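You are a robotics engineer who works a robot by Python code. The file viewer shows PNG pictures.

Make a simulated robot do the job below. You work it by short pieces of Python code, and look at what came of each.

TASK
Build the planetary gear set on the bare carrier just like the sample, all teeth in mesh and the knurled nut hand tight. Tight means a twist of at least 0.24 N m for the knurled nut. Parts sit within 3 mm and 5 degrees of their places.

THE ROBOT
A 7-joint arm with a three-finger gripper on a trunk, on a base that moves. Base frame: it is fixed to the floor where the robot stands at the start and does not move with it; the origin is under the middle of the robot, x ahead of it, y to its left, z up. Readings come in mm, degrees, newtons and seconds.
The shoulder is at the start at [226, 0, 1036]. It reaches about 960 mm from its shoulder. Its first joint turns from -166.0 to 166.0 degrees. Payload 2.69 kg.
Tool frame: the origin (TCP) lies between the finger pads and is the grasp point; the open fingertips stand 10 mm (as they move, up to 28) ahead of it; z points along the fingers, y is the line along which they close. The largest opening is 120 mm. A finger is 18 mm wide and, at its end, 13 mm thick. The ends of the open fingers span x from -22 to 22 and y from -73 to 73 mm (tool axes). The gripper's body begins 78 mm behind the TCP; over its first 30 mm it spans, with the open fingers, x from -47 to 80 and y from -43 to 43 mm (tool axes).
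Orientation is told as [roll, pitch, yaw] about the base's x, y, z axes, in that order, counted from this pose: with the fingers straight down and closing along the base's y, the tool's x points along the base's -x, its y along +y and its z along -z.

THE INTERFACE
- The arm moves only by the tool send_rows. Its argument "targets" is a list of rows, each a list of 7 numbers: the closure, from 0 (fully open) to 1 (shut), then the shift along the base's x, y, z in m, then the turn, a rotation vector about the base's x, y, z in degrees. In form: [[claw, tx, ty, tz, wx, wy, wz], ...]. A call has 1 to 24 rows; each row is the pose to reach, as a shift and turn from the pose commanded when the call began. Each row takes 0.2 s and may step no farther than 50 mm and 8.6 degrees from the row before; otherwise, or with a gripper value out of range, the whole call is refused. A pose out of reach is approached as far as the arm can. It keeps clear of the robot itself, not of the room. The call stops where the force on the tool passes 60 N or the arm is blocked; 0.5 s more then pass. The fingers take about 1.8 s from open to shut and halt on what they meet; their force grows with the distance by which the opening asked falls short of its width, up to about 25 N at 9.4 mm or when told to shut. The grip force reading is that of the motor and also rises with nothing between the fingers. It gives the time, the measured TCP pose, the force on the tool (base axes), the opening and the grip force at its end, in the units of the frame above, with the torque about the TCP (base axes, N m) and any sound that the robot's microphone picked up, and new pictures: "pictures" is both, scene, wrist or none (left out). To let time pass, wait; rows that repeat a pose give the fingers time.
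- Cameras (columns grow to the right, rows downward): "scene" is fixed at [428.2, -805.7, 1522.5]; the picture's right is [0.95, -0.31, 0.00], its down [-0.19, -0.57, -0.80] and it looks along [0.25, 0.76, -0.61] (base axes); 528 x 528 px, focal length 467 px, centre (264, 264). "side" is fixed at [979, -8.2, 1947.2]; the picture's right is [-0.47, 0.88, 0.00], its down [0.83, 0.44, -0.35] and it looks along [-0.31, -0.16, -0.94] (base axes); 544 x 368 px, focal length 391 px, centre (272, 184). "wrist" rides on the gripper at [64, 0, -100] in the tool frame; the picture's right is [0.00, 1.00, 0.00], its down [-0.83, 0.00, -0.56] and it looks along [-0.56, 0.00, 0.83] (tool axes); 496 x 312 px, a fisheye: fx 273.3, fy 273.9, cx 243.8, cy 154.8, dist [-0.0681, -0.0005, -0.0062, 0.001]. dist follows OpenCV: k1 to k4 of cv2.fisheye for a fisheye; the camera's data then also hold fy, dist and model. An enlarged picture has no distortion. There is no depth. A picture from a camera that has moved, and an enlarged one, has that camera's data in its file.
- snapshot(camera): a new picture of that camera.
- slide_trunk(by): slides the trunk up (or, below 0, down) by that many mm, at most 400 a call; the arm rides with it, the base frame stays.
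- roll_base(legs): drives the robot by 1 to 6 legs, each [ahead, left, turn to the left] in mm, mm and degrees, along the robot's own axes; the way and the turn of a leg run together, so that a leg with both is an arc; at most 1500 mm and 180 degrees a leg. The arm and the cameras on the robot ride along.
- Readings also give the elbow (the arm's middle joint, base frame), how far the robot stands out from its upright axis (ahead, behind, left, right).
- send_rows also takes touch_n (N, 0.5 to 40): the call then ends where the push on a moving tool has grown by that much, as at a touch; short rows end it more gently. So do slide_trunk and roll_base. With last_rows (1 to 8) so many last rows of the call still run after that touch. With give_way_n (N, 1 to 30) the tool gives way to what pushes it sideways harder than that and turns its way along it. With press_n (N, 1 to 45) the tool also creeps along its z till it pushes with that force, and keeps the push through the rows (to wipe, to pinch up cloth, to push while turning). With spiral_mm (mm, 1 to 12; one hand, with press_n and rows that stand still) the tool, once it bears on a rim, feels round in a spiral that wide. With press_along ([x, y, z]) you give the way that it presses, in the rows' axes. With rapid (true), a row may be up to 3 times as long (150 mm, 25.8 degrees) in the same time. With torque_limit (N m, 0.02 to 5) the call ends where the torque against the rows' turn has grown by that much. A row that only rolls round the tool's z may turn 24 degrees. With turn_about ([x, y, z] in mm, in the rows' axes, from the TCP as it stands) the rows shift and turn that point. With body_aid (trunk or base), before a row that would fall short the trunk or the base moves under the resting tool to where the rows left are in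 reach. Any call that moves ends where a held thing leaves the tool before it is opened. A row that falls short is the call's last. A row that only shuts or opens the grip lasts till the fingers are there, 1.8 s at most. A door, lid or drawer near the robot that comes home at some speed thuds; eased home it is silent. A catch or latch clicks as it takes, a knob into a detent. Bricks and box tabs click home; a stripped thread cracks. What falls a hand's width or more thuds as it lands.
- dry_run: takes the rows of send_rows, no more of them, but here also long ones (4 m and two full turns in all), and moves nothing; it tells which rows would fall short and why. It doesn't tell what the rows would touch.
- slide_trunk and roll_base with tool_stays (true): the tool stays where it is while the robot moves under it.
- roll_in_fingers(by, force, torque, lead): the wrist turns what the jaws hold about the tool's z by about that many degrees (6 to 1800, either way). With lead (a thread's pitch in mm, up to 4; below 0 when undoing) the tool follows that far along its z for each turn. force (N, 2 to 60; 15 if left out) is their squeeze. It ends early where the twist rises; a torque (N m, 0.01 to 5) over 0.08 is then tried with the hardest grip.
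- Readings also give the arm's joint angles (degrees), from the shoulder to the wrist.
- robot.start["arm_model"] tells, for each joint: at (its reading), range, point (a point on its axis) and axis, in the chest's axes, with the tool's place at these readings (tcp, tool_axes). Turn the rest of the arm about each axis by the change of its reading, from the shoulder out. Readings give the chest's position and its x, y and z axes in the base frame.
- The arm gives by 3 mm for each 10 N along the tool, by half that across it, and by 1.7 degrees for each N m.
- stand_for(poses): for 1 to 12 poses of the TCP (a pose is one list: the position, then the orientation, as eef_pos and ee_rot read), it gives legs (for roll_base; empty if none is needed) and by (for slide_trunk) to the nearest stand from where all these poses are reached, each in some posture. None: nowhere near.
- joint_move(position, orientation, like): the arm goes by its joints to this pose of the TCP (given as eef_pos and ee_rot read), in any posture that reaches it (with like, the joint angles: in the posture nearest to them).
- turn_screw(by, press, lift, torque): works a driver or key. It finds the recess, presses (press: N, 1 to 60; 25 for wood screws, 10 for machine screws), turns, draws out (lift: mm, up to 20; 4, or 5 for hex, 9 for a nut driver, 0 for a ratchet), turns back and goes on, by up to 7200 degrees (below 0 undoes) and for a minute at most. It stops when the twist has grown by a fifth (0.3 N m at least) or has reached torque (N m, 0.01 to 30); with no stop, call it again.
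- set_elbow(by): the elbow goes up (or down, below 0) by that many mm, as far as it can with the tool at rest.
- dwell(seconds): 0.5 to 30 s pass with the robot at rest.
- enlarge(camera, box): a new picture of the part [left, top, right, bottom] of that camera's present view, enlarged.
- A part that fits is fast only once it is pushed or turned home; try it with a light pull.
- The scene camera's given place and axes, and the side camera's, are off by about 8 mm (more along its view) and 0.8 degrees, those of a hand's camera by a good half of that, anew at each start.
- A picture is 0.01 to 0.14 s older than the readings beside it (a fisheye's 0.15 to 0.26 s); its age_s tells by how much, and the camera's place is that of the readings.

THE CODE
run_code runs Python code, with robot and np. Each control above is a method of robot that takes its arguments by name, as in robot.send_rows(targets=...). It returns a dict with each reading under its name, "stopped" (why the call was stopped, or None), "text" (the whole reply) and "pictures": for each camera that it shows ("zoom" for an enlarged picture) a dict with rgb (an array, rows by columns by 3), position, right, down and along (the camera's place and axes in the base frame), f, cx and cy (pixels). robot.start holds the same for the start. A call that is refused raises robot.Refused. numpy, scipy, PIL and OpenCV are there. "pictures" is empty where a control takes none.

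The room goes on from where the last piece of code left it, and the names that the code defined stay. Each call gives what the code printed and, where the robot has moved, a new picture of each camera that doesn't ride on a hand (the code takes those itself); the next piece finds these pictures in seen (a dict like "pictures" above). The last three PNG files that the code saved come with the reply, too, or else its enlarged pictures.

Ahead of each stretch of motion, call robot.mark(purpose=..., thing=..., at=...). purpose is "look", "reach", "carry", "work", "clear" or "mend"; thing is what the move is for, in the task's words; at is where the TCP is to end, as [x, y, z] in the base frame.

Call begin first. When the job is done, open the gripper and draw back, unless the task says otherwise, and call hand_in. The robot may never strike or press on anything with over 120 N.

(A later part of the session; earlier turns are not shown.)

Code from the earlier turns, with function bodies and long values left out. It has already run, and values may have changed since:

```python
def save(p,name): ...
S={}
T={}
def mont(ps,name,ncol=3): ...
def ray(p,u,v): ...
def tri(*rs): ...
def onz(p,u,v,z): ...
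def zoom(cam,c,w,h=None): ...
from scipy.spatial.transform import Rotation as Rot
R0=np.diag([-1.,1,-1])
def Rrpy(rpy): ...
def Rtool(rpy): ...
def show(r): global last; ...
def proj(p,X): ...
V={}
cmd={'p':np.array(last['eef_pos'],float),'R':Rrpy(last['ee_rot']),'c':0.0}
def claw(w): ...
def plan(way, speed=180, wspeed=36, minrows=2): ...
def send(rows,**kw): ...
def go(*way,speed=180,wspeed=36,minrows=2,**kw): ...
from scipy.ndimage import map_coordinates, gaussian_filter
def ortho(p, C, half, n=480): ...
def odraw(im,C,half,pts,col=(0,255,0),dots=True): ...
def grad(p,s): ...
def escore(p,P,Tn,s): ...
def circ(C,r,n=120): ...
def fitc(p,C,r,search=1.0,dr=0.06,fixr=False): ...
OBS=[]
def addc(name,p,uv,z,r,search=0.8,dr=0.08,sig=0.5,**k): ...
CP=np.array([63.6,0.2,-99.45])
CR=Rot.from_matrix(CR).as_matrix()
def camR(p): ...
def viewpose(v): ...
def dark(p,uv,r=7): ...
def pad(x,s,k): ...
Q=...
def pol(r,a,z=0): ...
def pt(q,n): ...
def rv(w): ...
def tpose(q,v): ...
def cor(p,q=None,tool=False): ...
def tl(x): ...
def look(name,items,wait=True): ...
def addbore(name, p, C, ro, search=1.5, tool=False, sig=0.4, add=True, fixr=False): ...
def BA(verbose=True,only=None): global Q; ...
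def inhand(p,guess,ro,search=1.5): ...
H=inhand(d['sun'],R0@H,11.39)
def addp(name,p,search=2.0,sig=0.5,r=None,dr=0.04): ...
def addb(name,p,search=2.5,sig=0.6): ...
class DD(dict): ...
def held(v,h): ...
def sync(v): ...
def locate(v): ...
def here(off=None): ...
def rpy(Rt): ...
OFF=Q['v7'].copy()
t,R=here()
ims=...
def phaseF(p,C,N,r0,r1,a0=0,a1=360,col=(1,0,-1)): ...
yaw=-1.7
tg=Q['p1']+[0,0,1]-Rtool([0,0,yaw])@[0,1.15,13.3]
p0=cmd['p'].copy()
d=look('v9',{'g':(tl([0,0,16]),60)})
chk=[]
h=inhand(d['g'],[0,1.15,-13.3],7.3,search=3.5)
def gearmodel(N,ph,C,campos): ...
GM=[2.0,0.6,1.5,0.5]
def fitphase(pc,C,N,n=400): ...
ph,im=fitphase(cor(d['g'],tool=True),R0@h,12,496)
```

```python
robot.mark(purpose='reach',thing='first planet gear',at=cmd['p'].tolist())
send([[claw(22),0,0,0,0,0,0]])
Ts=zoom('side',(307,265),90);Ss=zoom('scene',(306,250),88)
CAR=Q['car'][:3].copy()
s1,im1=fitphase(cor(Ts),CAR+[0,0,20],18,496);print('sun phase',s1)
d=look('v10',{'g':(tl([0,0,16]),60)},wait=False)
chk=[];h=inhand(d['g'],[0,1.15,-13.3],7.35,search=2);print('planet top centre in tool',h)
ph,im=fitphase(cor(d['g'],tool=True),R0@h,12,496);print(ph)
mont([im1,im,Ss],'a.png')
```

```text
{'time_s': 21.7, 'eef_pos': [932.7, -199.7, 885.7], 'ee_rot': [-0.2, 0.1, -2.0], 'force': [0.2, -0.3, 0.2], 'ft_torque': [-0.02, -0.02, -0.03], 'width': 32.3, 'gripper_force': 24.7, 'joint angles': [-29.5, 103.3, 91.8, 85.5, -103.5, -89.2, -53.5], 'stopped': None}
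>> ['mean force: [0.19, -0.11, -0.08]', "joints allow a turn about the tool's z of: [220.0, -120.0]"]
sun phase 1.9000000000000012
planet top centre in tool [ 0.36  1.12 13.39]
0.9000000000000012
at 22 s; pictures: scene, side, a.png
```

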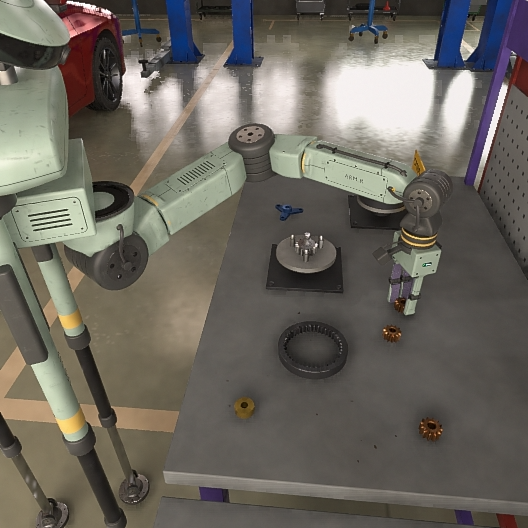

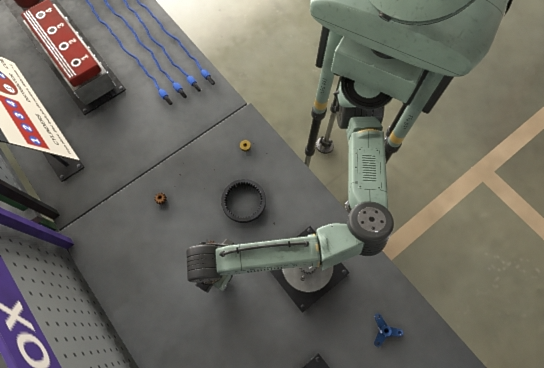

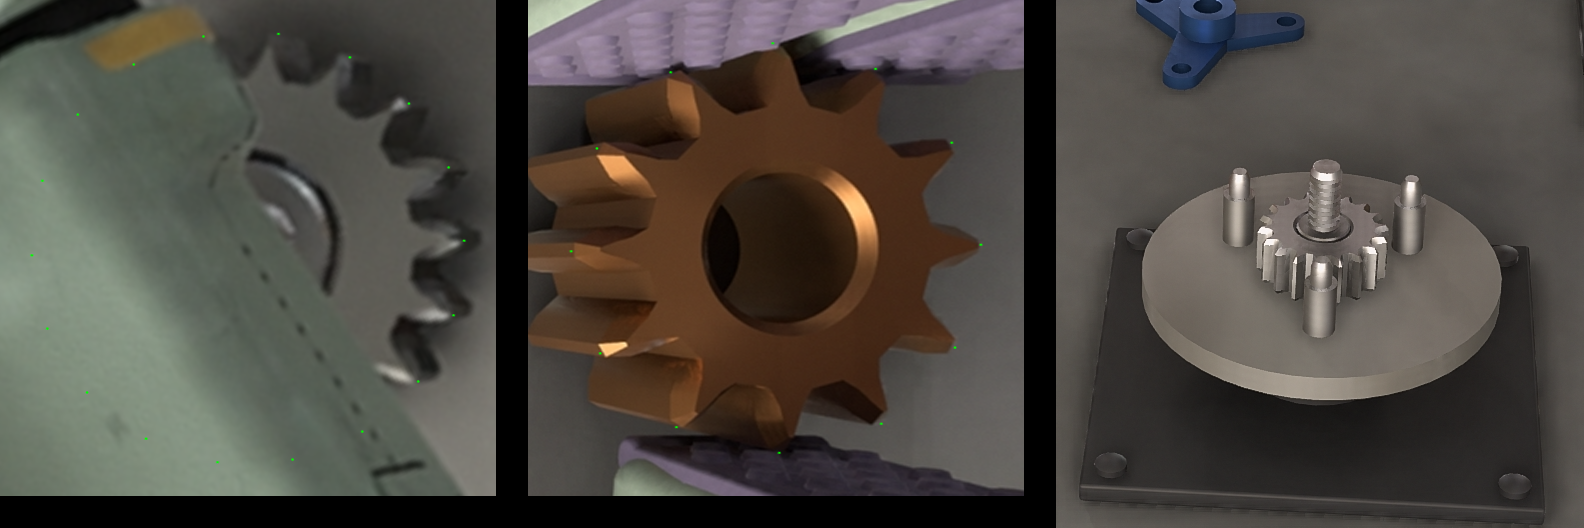

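```python
def meshyaw(s,al,ph,near):
    y=al+195-1.5*(s-al)-ph;return (y-near+15)%30-15+near
AL={'B':0,'A':120,'C':240}
def pinxy(k,z): return Q['car'][:3]+pol(37.5,Q['car'][3]+AL[k],z)
yaw=meshyaw(2.2,Q['car'][3],ph,-9)
tg=pinxy('B',36)-Rtool([0,0,yaw])@(h+[0,0,20])
robot.mark(purpose='carry',thing='first planet gear',at=tg.tolist())
print(cmd['p'],here()[0])
p0=cmd['p'].copy()
go((p0+[0,0,25],None,None),([890,-125,965],None,None),(tg+[8,-16,10],yaw,None),(tg,yaw,None),speed=140)
def hover(v,pins,full=True):
    global chk,h,ph,sph
    C=Q['car'][:3]
    d=look(v,{'g':(tl([0,0,16]),60),'sun':(C+[0,0,25],75),'plate':(C,150),**{'pin'+k:(pt(Q,'pin'+k),35) for k in pins}})
    chk=[];h=inhand(d['g'],R0@h,7.35,search=1);ph,im=fitphase(cor(d['g'],tool=True),R0@h,12,496);print('in hand',h,ph)
    Q[v]=OFF.copy()
    for k in pins: addp('pin'+k,d['pin'+k])
    addp('stud',d['sun']);addp('plate',d['plate'],sig=0.8)
    locate(v)
    sph,im1=fitphase(cor(d['sun']),C+[0,0,20],18,496);print('sun phase',sph,'tool',rpy(tpose(Q,v)[1]))
    mont([d['plate'],im,im1],'a.png');mont(chk,'b.png',5)
    return d
d=hover('v11','AC')
print('off',held('v11',h+[0,0,20])-pinxy('B',0),'mesh yaw',meshyaw(sph,Q['car'][3],ph,-9),cmd['p'],tpose(Q,'v11')[0])
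```

```text
[ 931.15 -200.24  884.59] [ 930.17 -201.29  885.62]
{'time_s': 23.2, 'eef_pos': [896.1, -138.9, 959.1], 'ee_rot': [-0.2, -0.1, -2.0], 'force': [1.1, -0.1, -0.5], 'ft_torque': [-0.03, -0.01, 0.04], 'width': 21.7, 'gripper_force': 0.1, 'joint angles': [-40.9, 109.0, 84.5, 93.1, -109.4, -93.9, -51.6], 'stopped': 'stopped in row 5: the held thing left the tool; the commanded pose is now the measured one'}
>> ["joints allow a turn about the tool's z of: [220.0, -120.0]", 'stopped in row 5: the held thing left the tool; the commanded pose is now the measured one']
{'time_s': 23.7, 'eef_pos': [895.8, -138.5, 959.4], 'ee_rot': [-0.2, 0.1, -1.9], 'force': [0.1, 0.1, -0.3], 'ft_torque': [-0.02, 0.02, 0.02], 'width': 21.7, 'gripper_force': 0.0, 'joint angles': [-40.8, 109.0, 84.6, 93.1, -109.4, -94.0, -51.6], 'stopped': None}
in hand [2.31 2.18 9.97] 23.200000000000003
pinA [768.59  25.61 931.94] [-2. -2.  0.] 2.4
pinC [775.72 -38.98 931.94] [-2. -2.  0.] 2.4
stud [791.19  -3.35 947.94] [-1.61 -0.72  0.  ] 4.99
plate [791.22  -3.45 901.33] [-1.58 -0.82  0.  ] 68.14
v11 [ 0.94  1.34 -0.87  0.06  0.02  0.  ] res [ 0.65  0.22  0.2   0.3   0.37  0.66 -5.78 -3.77 -0.09 -2.77 -0.9   0.25]
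sun phase 4.800000000000001 tool [-0.17  0.07 -1.82]
off [  63.36 -135.58   27.22] mesh yaw 0.3446065815085717 [ 896.1 -138.9  959.1] [ 895.71 -136.26  958.53]
at 24 s; pictures: scene, side, a.png, b.png
```

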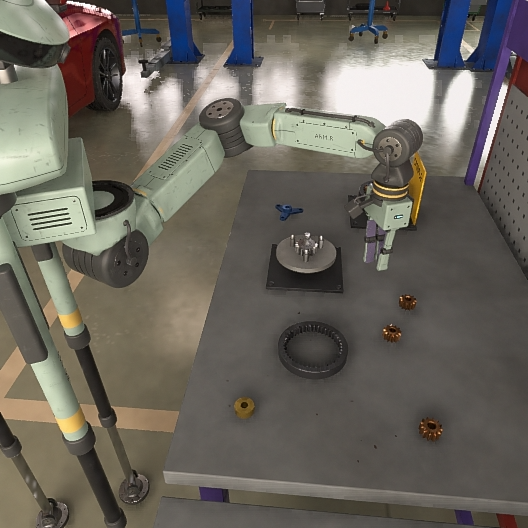

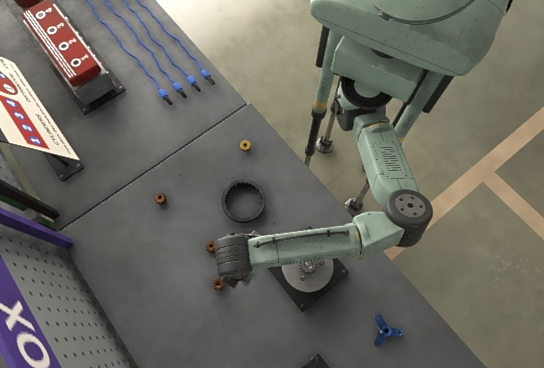

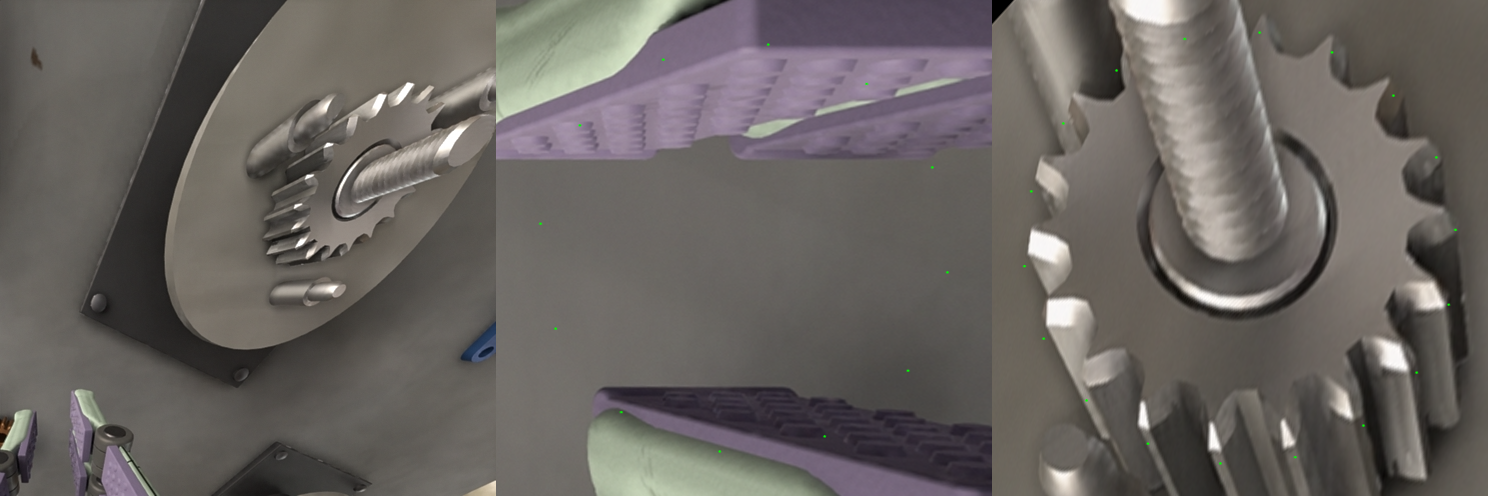

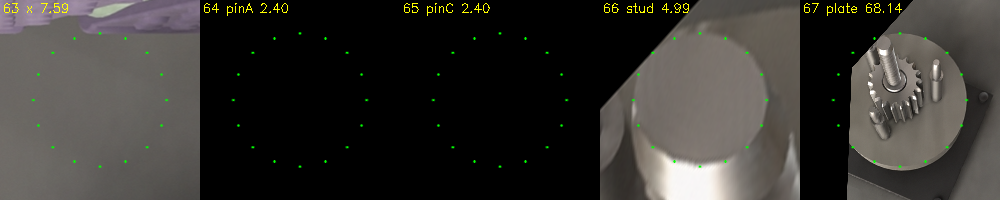

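```python
del OBS[64:]
T['p1']=zoom('side',(218,284),90);S['p1']=zoom('scene',(408,302),88)
d=look('v11',{'p1':([948,-195,870],60),'fing':(tl([0,0,0]),110)})
Gs=zoom('scene',(380,240),88)
mont([T['p1'],S['p1'],d['p1'],d['fing'],Gs,V['v10']['g']],'a.png');mont([V['v10']['full'],V['v11']['full'],V['v9']['full'],V['v6']['full']],'b.png',2)
```

```text
at 24 s; pictures: a.png, b.png
```

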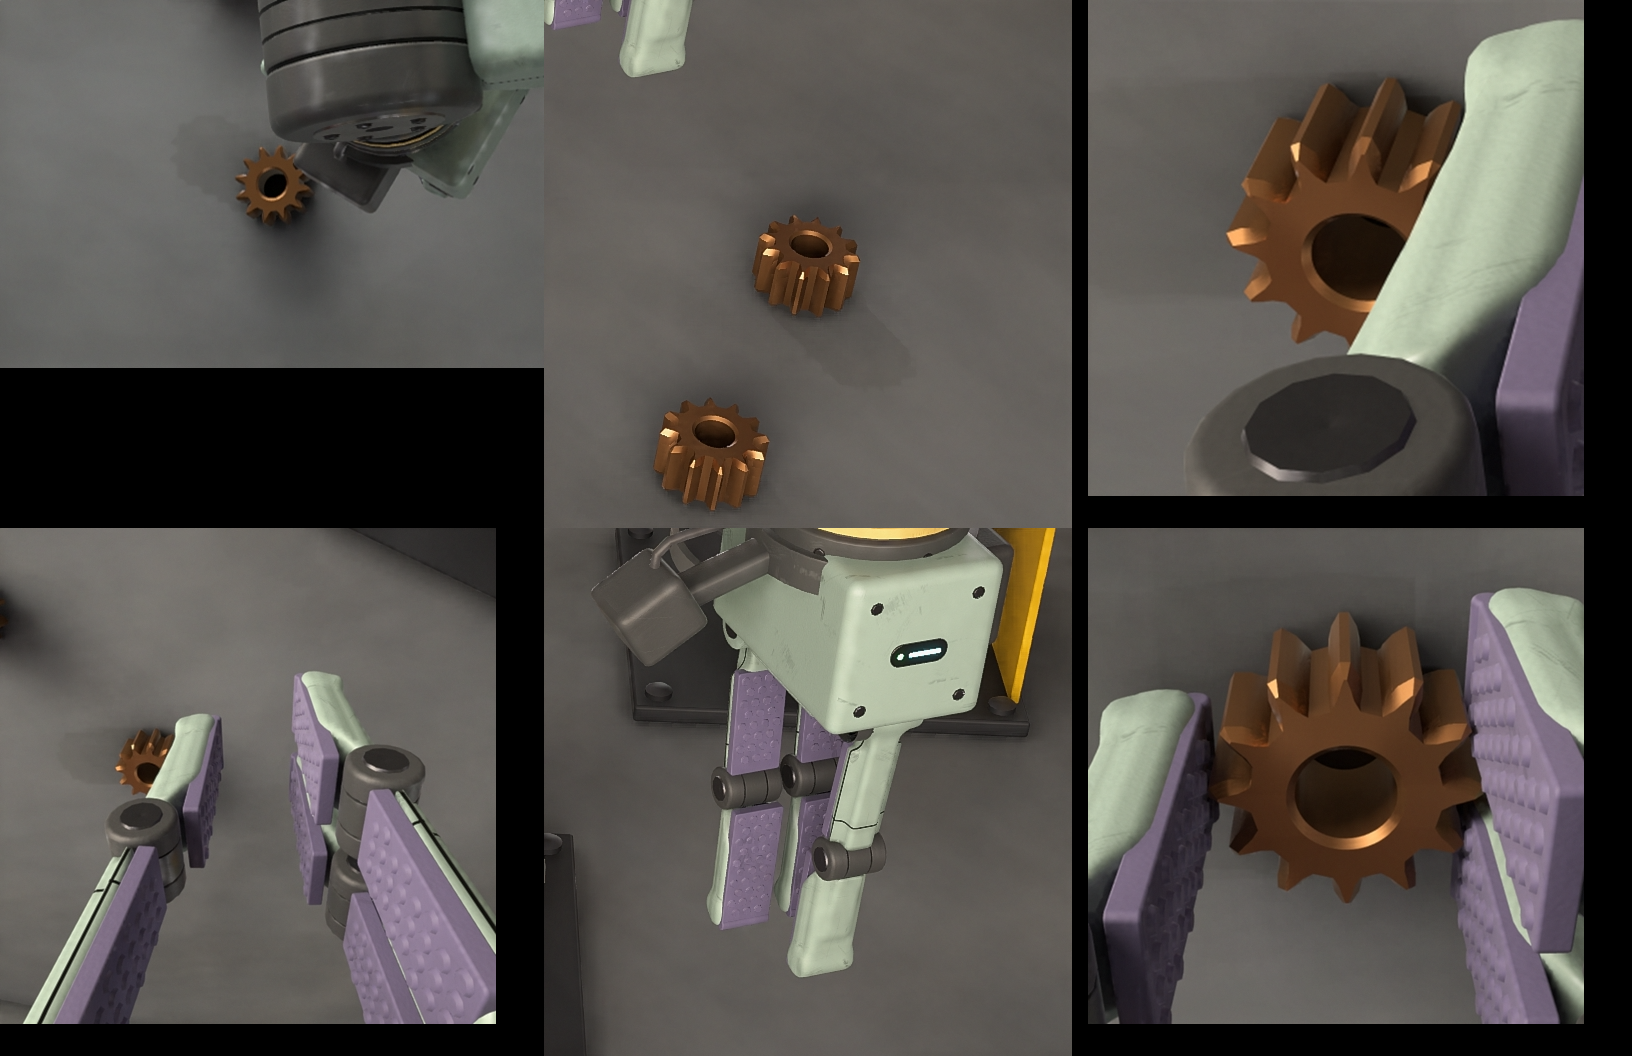

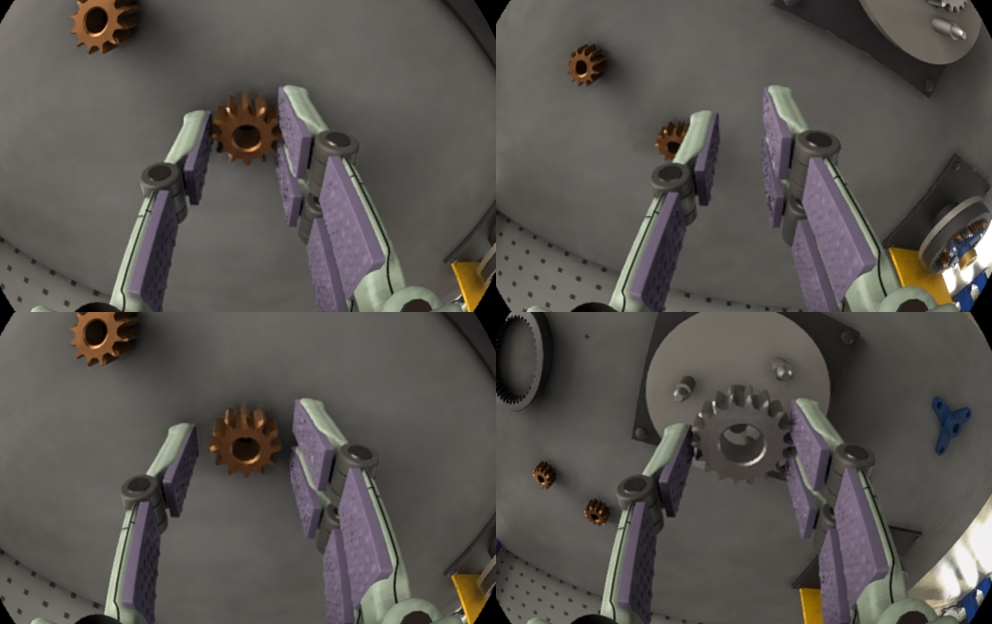

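```python
def enh(p):
    g=gaussian_filter(np.asarray(p['rgb']).astype(float),(1,1,0));m=np.median(g,axis=(0,1));return np.clip((g-m)*6+128,0,255)
mont([enh(S[k]) for k in('p1','p2','p3','nut','spider','ring')],'a.png')
X,e=tri(ray(cor(T['p1']),273,183),ray(cor(S['p1']),266,245));print(X,e)
chk=[]
X=onz(cor(T['p1']),273,183,871.3)
for p in(T['p1'],S['p1'],V['v11']['p1']):
    c,r=addbore('x',p,X,7.35,search=2.5,add=False,fixr=True);a,im=fitphase(cor(p),c,12,300);chk.append(im);print(c,a)
mont(chk,'b.png',6)
# fingertip depth and pad tilt while holding the planet
pc=cor(V['v10']['g'],tool=True)
def onx(p,u,v,x):
    o,dd=ray(p,u,v);return o+dd*(x-o[0])/dd[0]
print('thumb tip',onx(pc,121,166,-9),'finger tip',onx(pc,383,66,-22))
pc=cor(V['v10']['full'],tool=True);print('loaded upper', onx(pc,190.5,168,-9),onx(pc,296,134,-22))
```

```text
[ 945.32 -193.45  870.98] [np.float64(0.17926545227458665), np.float64(0.17926545227461138)]
[ 945.65 -193.48  871.3 ] 20.0
[ 945.64 -193.57  871.3 ] 19.400000000000002
[ 945.51 -191.67  871.3 ] 19.400000000000002
thumb tip [ -9.   -16.24 -25.3 ] finger tip [-22.    16.19 -25.07]
loaded upper [ -9.   -19.06  20.89] [-22.    16.29  20.39]
at 24 s; pictures: a.png, b.png
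```

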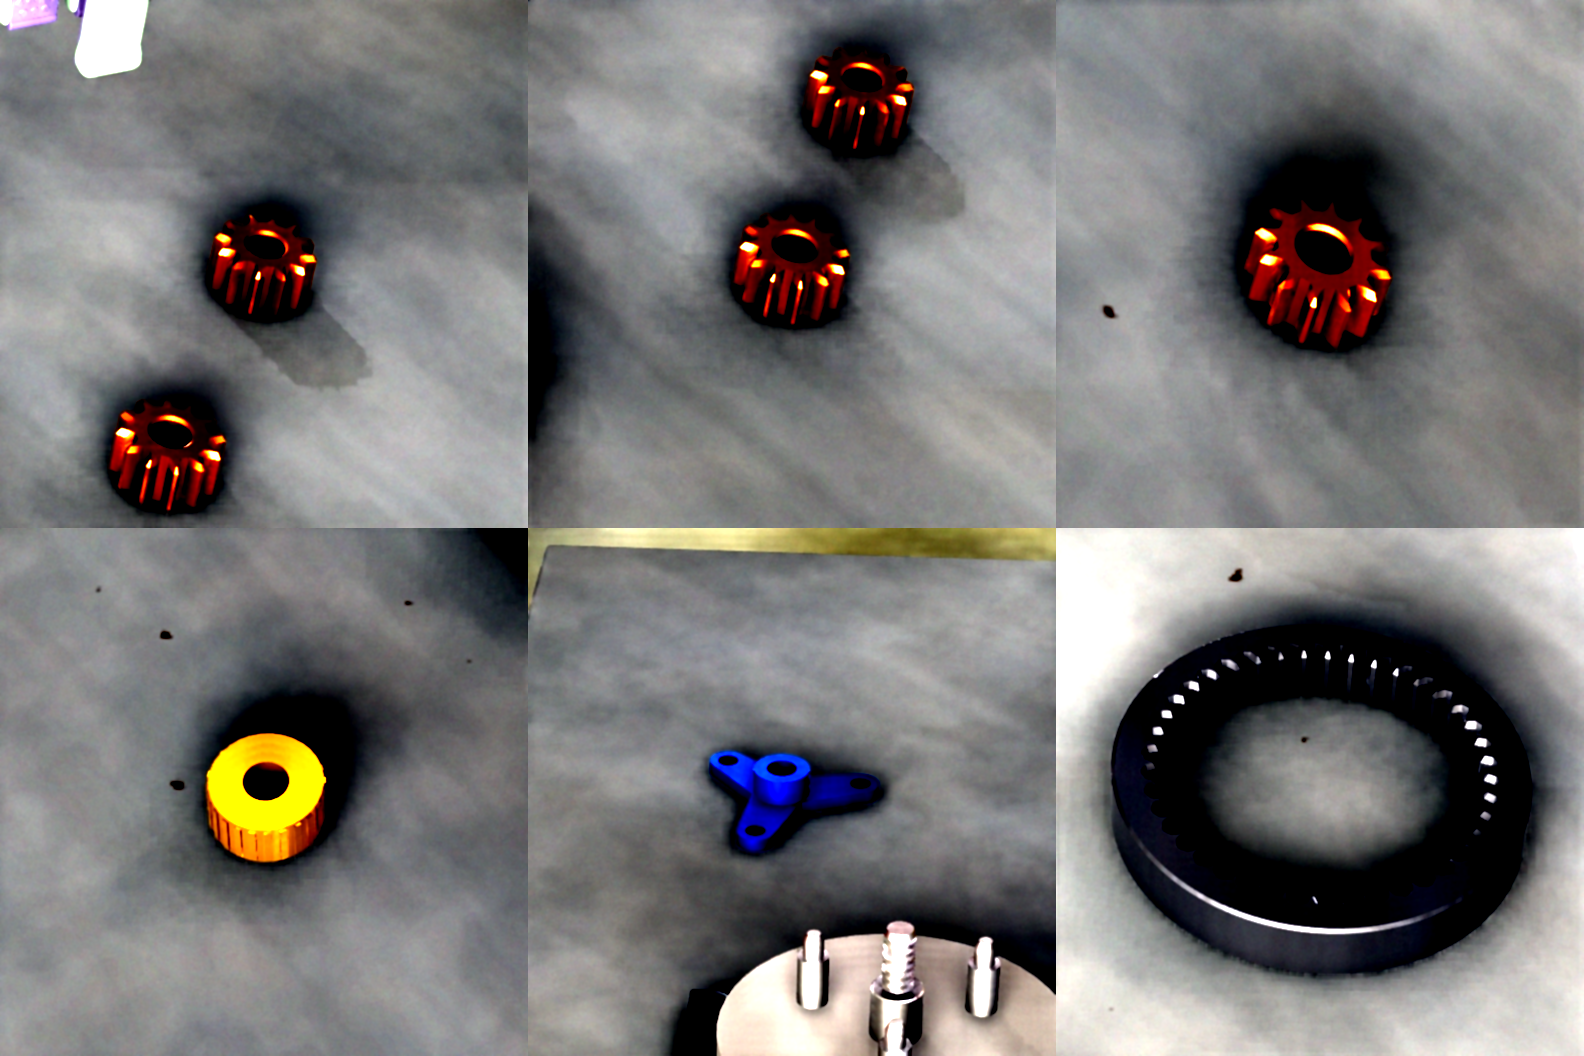

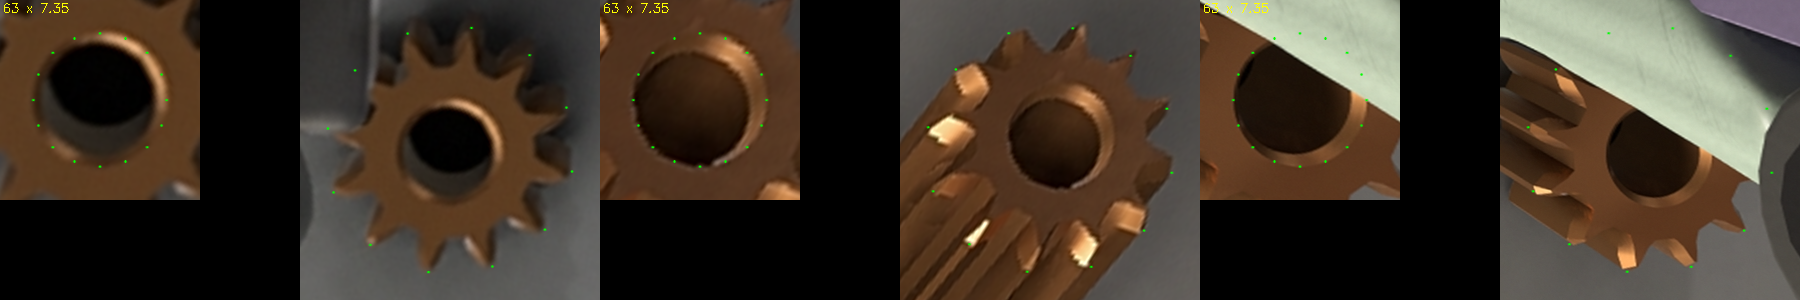

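```python
pc=cor(V['v10']['g'],tool=True);print('tooth foot',onx(pc,256,85,-17.4),'root foot',onx(pc,284,120,-12.0))
Q['p1b']=np.array([945.6,-193.5,870.3])
OFF=np.array([0,-0.6,0,-0.1,0,0.0])
t,R=here();cmd.update(p=t,R=Rot.from_matrix(R@R0));print(t,rpy(R))
yaw=-10.4;tg=Q.pop('p1b')+[0,0,1]-Rtool([0,0,yaw])@[0,1.15,8.0]
robot.mark(purpose='mend',thing='first planet gear',at=tg.tolist())
go((tg+[-4,4,45],yaw,claw(48)),(tg+[0,0,22],yaw,None),(tg,yaw,None),speed=100)
d=look('v12',{'g':(tl([0,0,12]),60)})
chk=[];h=inhand(d['g'],[0,1.15,-8],7.35,search=3.5);print('planet top centre in tool',h)
ph,im=fitphase(cor(d['g'],tool=True),R0@h,12,496);print(ph)
mont([d['g'],im,chk[0]],'a.png')
```

```text
tooth foot [-17.4    1.   -31.29] root foot [-12.     4.73 -32.91]
[ 894.77 -138.2   959.4 ] [-0.32  0.04 -1.82]
{'time_s': 25.6, 'eef_pos': [945.8, -194.1, 882.3], 'ee_rot': [0.2, 0.0, -10.3], 'force': [-0.7, 0.4, 0.8], 'ft_torque': [0.02, 0.0, 0.0], 'width': 46.5, 'gripper_force': 0.0, 'joint angles': [-28.5, 101.5, 91.4, 82.3, -101.5, -90.3, -43.0], 'stopped': None}
>> ["joints allow a turn about the tool's z of: [210.0, -140.0]"]
{'time_s': 26.1, 'eef_pos': [945.8, -194.2, 882.6], 'ee_rot': [0.1, 0.0, -10.3], 'force': [-0.8, -0.3, 0.5], 'ft_torque': [0.04, 0.01, 0.01], 'width': 46.5, 'gripper_force': 0.0, 'joint angles': [-28.5, 101.5, 91.4, 82.3, -101.5, -90.3, -43.0], 'stopped': None}
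planet top centre in tool [0.52 0.26 9.07]
29.700000000000003
at 26 s; pictures: scene, side, a.png
```

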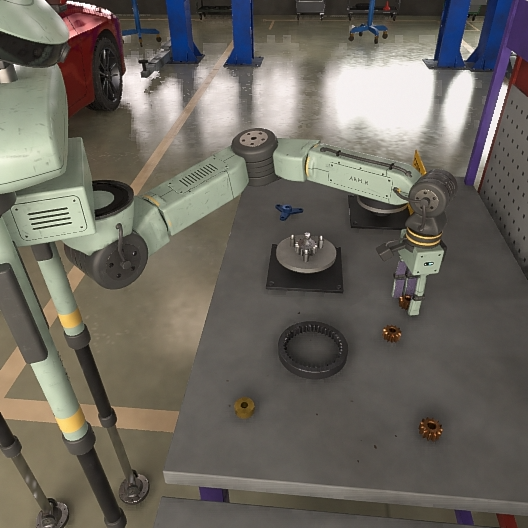

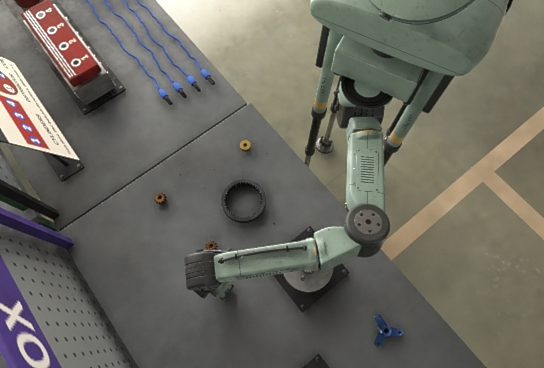

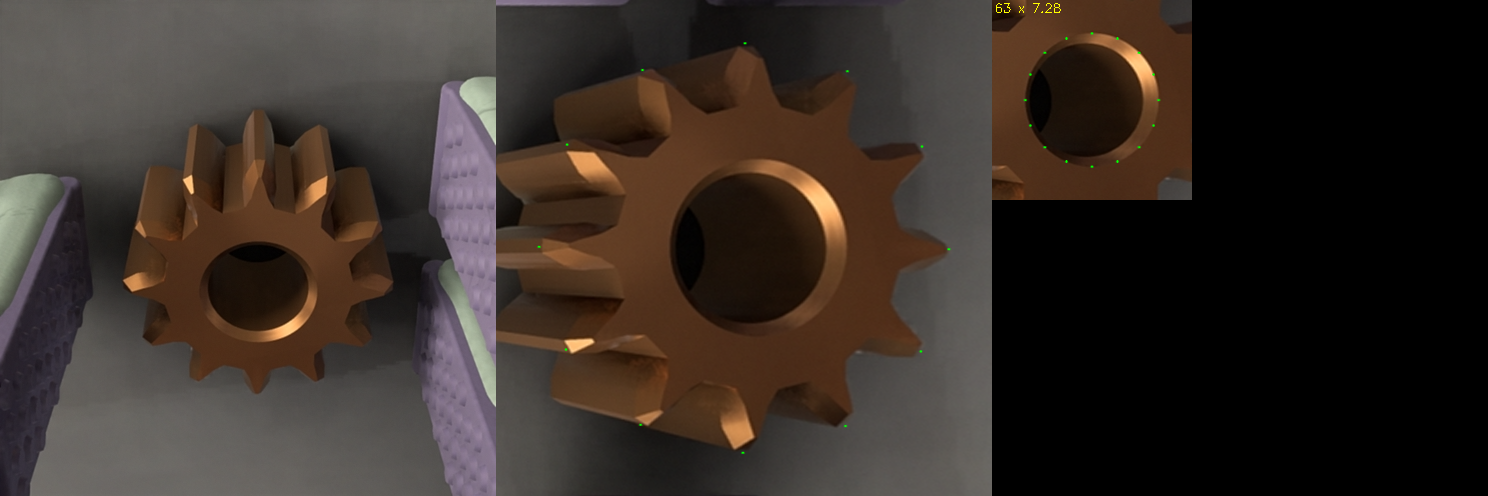

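```python
robot.mark(purpose='mend',thing='first planet gear',at=(cmd['p']+[0,0,10]).tolist())
send([[1.0,0,0,0,0,0,0]])
def seehand(v,wait=True):
    global h,ph,chk
    d=look(v,{'g':(tl([0,0,12]),60)},wait=wait);chk=[];h=inhand(d['g'],R0@h,7.35,search=2);ph,im=fitphase(cor(d['g'],tool=True),R0@h,12,496);print('in hand',h,ph);return d['g']
a=seehand('v13',False)
go((cmd['p']+[0,0,10],None,None),speed=15)
b=seehand('v14')
mont([a,b],'a.png',2)
```

```text
{'time_s': 27.6, 'eef_pos': [945.8, -194.2, 882.7], 'ee_rot': [0.2, 0.0, -10.3], 'force': [-0.4, -1.3, 1.3], 'ft_torque': [0.05, 0.0, -0.01], 'width': 32.3, 'gripper_force': 25.0, 'joint angles': [-28.5, 101.5, 91.4, 82.3, -101.5, -90.3, -43.0], 'stopped': None}
>> ['mean force: [0.08, 0.0, 0.07]', "joints allow a turn about the tool's z of: [210.0, -140.0]"]
in hand [0.51 1.11 9.37] 29.700000000000003
{'time_s': 28.8, 'eef_pos': [946.1, -195.2, 888.7], 'ee_rot': [0.1, 0.0, -10.3], 'force': [-0.2, 0.2, -1.3], 'ft_torque': [-0.02, 0.04, -0.04], 'width': 32.3, 'gripper_force': 25.1, 'joint angles': [-28.4, 102.7, 91.6, 82.2, -102.7, -90.2, -42.9], 'stopped': None}
>> ["joints allow a turn about the tool's z of: [210.0, -140.0]"]
{'time_s': 29.3, 'eef_pos': [946.1, -195.2, 888.6], 'ee_rot': [0.1, 0.0, -10.3], 'force': [-0.5, -0.8, -0.9], 'ft_torque': [0.0, 0.02, 0.01], 'width': 32.3, 'gripper_force': 24.8, 'joint angles': [-28.4, 102.7, 91.6, 82.2, -102.7, -90.2, -42.9], 'stopped': None}
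in hand [0.52 1.09 9.43] 29.700000000000003
at 29 s; pictures: scene, side, a.png
```

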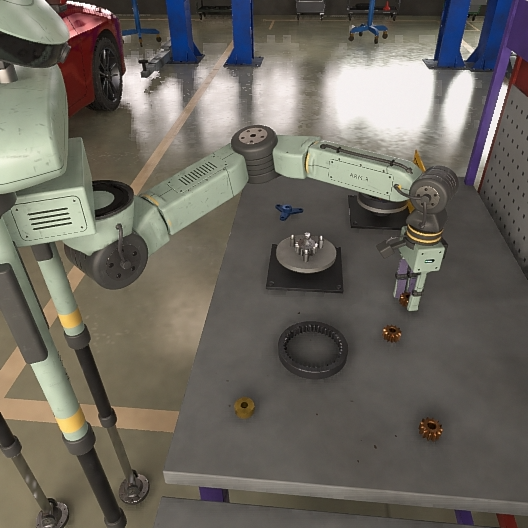

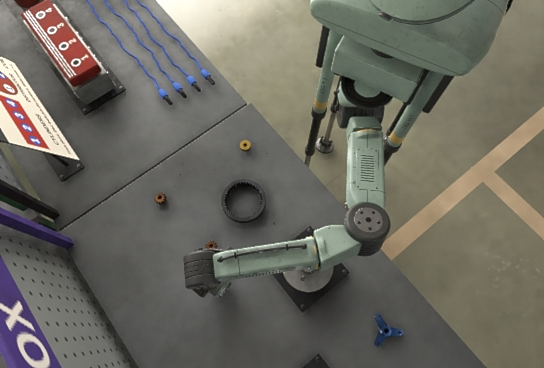

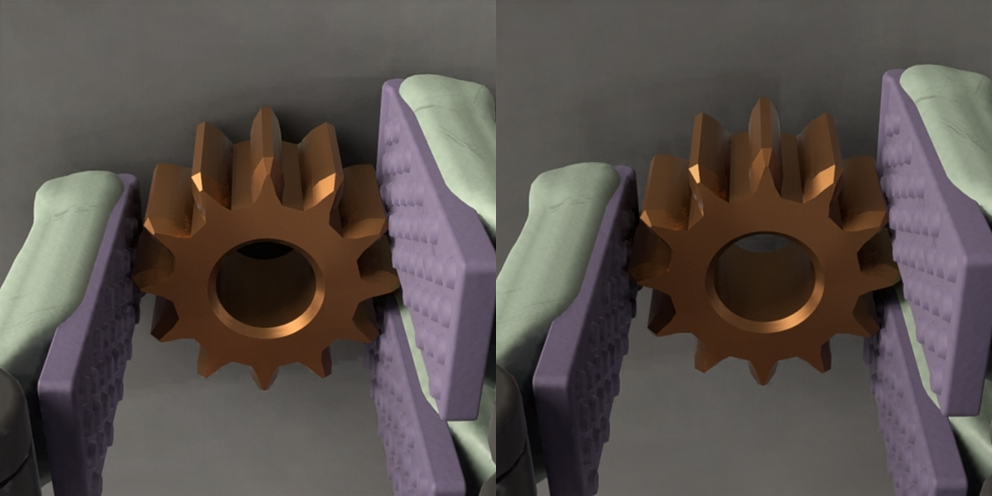

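```python
yaw=meshyaw(2.6,Q['car'][3],ph,-9)
tg=pinxy('B',36)-Rtool([0,0,yaw])@(h+[0,0,20])
robot.mark(purpose='carry',thing='first planet gear',at=tg.tolist())
print(cmd['p'],here()[0]);cmd['p']=(cmd['p']+here()[0])/2
r=go(([892,-103,937],None,None),(tg+[14,-24,4],yaw,None),(tg,yaw,None),speed=70)
if not r['stopped']:
    d=hover('v15','AC')
    print('off',held('v15',h+[0,0,20])-pinxy('B',0),'mesh yaw',meshyaw(sph,Q['car'][3],ph,-9),cmd['p'],tpose(Q,'v15')[0])
```

```text
[ 945.39 -194.63  889.3 ] [ 946.27 -195.35  888.75]
{'time_s': 33.5, 'eef_pos': [831.1, -0.3, 968.5], 'ee_rot': [0.2, 0.0, -3.0], 'force': [0.4, 0.2, -1.1], 'ft_torque': [-0.01, -0.06, 0.01], 'width': 32.3, 'gripper_force': 24.9, 'joint angles': [-64.4, 108.0, 78.2, 106.5, -110.5, -95.8, -41.6], 'stopped': None}
>> ["joints allow a turn about the tool's z of: [210.0, -130.0]"]
{'time_s': 34.0, 'eef_pos': [831.2, -0.5, 968.4], 'ee_rot': [0.2, 0.1, -3.0], 'force': [-0.5, 0.4, 0.1], 'ft_torque': [-0.01, -0.03, 0.05], 'width': 32.3, 'gripper_force': 24.7, 'joint angles': [-64.3, 108.0, 78.3, 106.4, -110.5, -95.8, -41.7], 'stopped': None}
in hand [0.57 1.09 9.33] 29.6
pinA [770.29  27.85 931.94] [-0.3   0.24  0.  ] 2.55
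pinC [777.5  -37.41 931.94] [-0.22 -0.44  0.  ] 2.55
stud [792.8   -2.68 947.94] [-0.   -0.05  0.  ] 5.01
plate [792.92  -2.59 901.33] [0.12 0.04 0.  ] 68.56
v15 [ 0.34 -0.65 -1.36 -0.02 -0.   -0.  ] res [ 0.06  0.14 -0.29 -0.02  0.14 -0.26  0.01 -0.31 -0.49 -0.54 -0.91  0.  ]
sun phase 3.0000000000000013 tool [ 0.33  0.03 -2.96]
off [ 0.01  0.37 35.79] mesh yaw -3.3553934184913885 [830.54   0.37 966.77] [830.61   0.58 966.45]
at 34 s; pictures: scene, side, a.png, b.png
```

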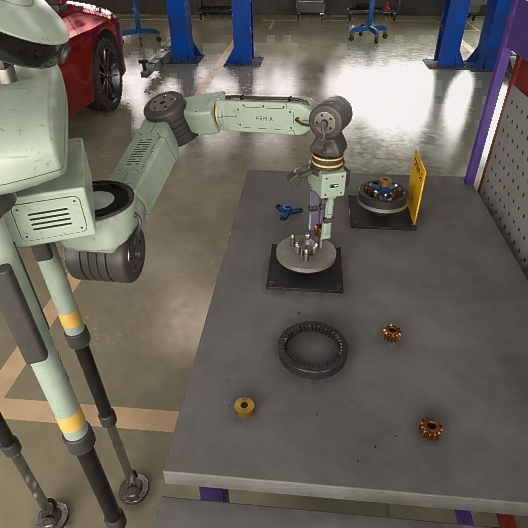

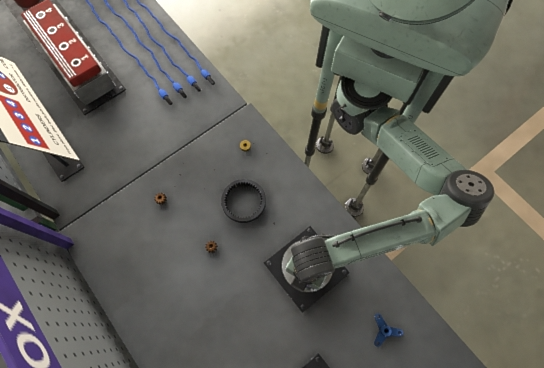

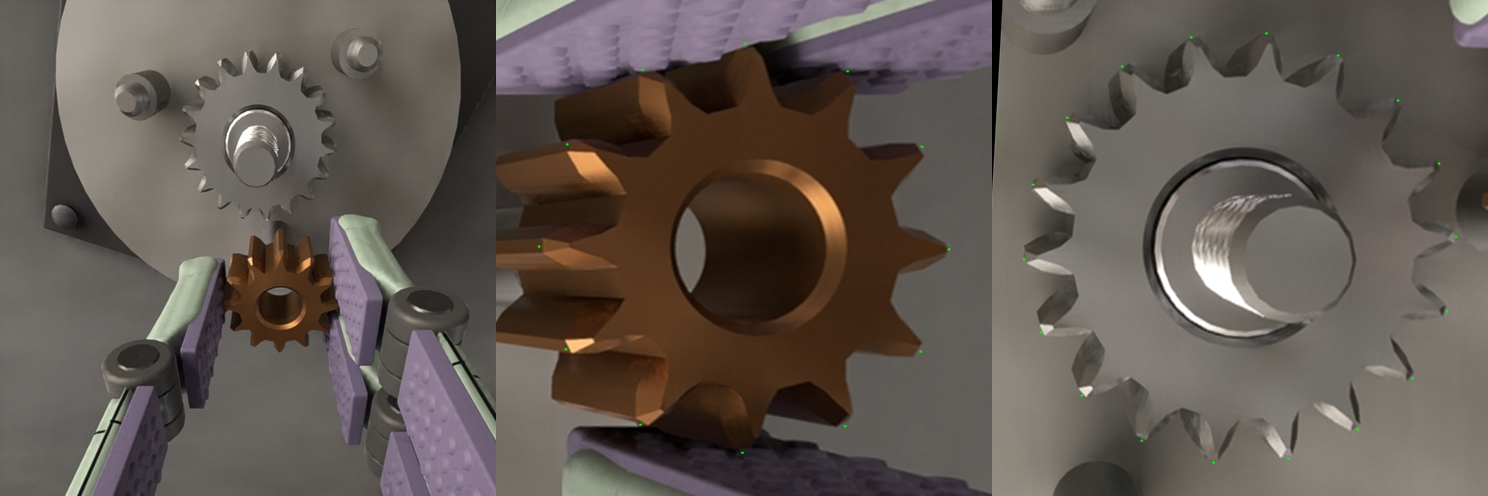

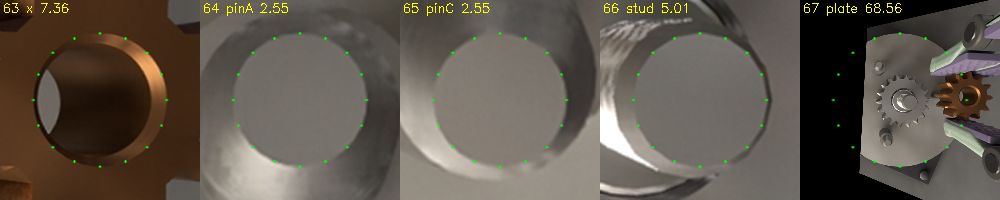

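```python
def insert(v,k,yaw,gain=0.8,zend=1.0):
    global OFF
    OFF=Q[v].copy();t,R=tpose(Q,v)
    e=held(v,h+[0,0,20])-pinxy(k,zend)
    tg=cmd['p']-e*[gain,gain,1]
    o=cmd['R'].as_euler('xyz',degrees=True)+(np.array([0,0,yaw])-rpy(R))*[0.5,0.5,1]
    robot.mark(purpose='carry',thing='planet gear',at=tg.tolist())
    r=go((tg+[0,0,e[2]-8],o,None),(tg,o,None),speed=16,touch_n=7)
    t,R=here();print('gear bottom - pin foot',t+R@(h+[0,0,20])-pinxy(k,0),rpy(R));return r
r=insert('v15','B',-3.6)
d=look('v16',{'c':(pinxy('B',20)-[15,0,0],100)},wait=False)
mont([d['c'],zoom('scene',(310,244),70)],'a.png',2)
```

```text
{'time_s': 36.8, 'eef_pos': [830.3, 0.0, 933.4], 'ee_rot': [0.1, -0.4, -3.5], 'force': [-2.5, -0.7, -0.4], 'ft_torque': [0.0, 0.05, 0.0], 'width': 32.3, 'gripper_force': 25.4, 'joint angles': [-64.7, 105.6, 81.3, 108.9, -107.4, -92.8, -42.0], 'stopped': None}
>> ["joints allow a turn about the tool's z of: [210.0, -130.0]"]
gear bottom - pin foot [ 1.3  -1.27  0.61] [ 0.06 -0.25 -3.6 ]
at 37 s; pictures: scene, side, a.png
```

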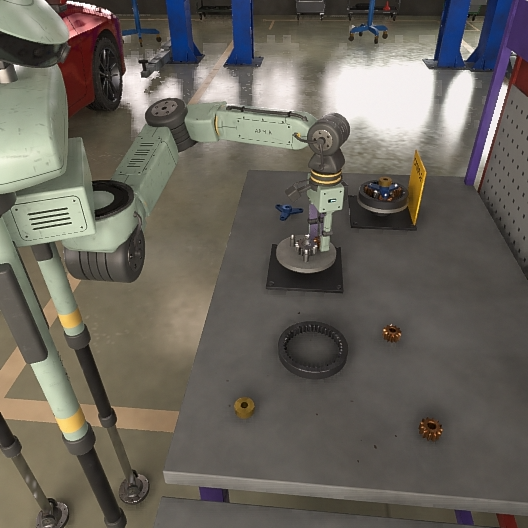

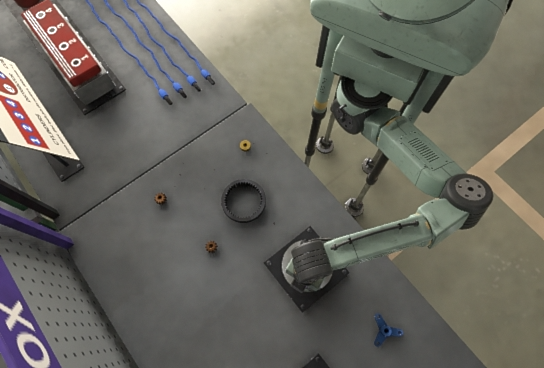

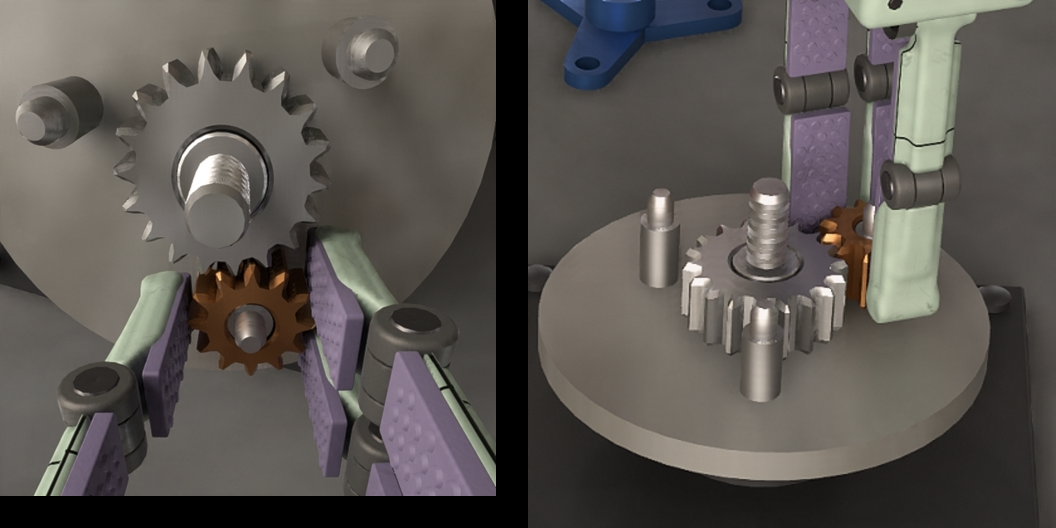

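```python
p0=cmd['p'].copy()
robot.mark(purpose='clear',thing='first planet gear',at=p0.tolist())
send([[claw(40),0,0,0,0,0,0]])
yaw=-25.0;tg=Q['p2']+[0,0,1]-Rtool([0,0,yaw])@[0,1.15,8.3]
robot.mark(purpose='reach',thing='second planet gear',at=tg.tolist())
go((p0+[0,0,36],None,None),([850,-100,968],-10,claw(46)),(tg+[-1,5,50],yaw,claw(48)),(tg+[0,0,22],yaw,None),(tg,yaw,None),speed=130)
h=np.array([0,1.15,8.3])
def seehand(v,wait=True,search=2):
    global h,ph,chk
    d=look(v,{'g':(tl([0,0,12]),60)},wait=wait);chk=[];h=inhand(d['g'],R0@h,7.35,search=search);ph,im=fitphase(cor(d['g'],tool=True),R0@h,12,496);print('in hand',h,ph);return [d['g'],im]
a=seehand('v17',search=3.5)
Ss=zoom('scene',(306,250),88);s1,im1=fitphase(cor(Ss),CAR+[0,0,20],18,496);print('sun phase',s1)
mont(a+[Ss,im1],'a.png',2)
```

```text
{'time_s': 37.3, 'eef_pos': [830.8, 0.3, 933.4], 'ee_rot': [0.1, -0.3, -3.5], 'force': [-0.1, 0.2, 0.4], 'ft_torque': [0.03, -0.03, -0.01], 'width': 39.7, 'gripper_force': 0.0, 'joint angles': [-64.7, 105.6, 81.3, 108.8, -107.4, -92.9, -42.0], 'stopped': None}
>> ['mean force: [-1.16, 0.01, 0.33]', "joints allow a turn about the tool's z of: [210.0, -130.0]"]
{'time_s': 40.7, 'eef_pos': [867.9, -264.7, 880.4], 'ee_rot': [-0.1, -0.1, -25.0], 'force': [-0.3, 1.2, 0.5], 'ft_torque': [0.0, -0.02, 0.0], 'width': 47.5, 'gripper_force': 0.0, 'joint angles': [-26.2, 103.1, 90.5, 95.8, -102.9, -88.1, -44.0], 'stopped': None}
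>> ["joints allow a turn about the tool's z of: [210.0, -130.0]"]
{'time_s': 41.2, 'eef_pos': [867.9, -264.7, 880.4], 'ee_rot': [-0.1, -0.2, -25.0], 'force': [0.2, 0.1, 0.4], 'ft_torque': [0.0, 0.01, 0.0], 'width': 47.5, 'gripper_force': 0.1, 'joint angles': [-26.2, 103.1, 90.5, 95.8, -102.9, -88.1, -44.0], 'stopped': None}
in hand [1.54 0.24 7.81] 0.6000000000000014
sun phase 2.4000000000000012
at 41 s; pictures: scene, side, a.png
```

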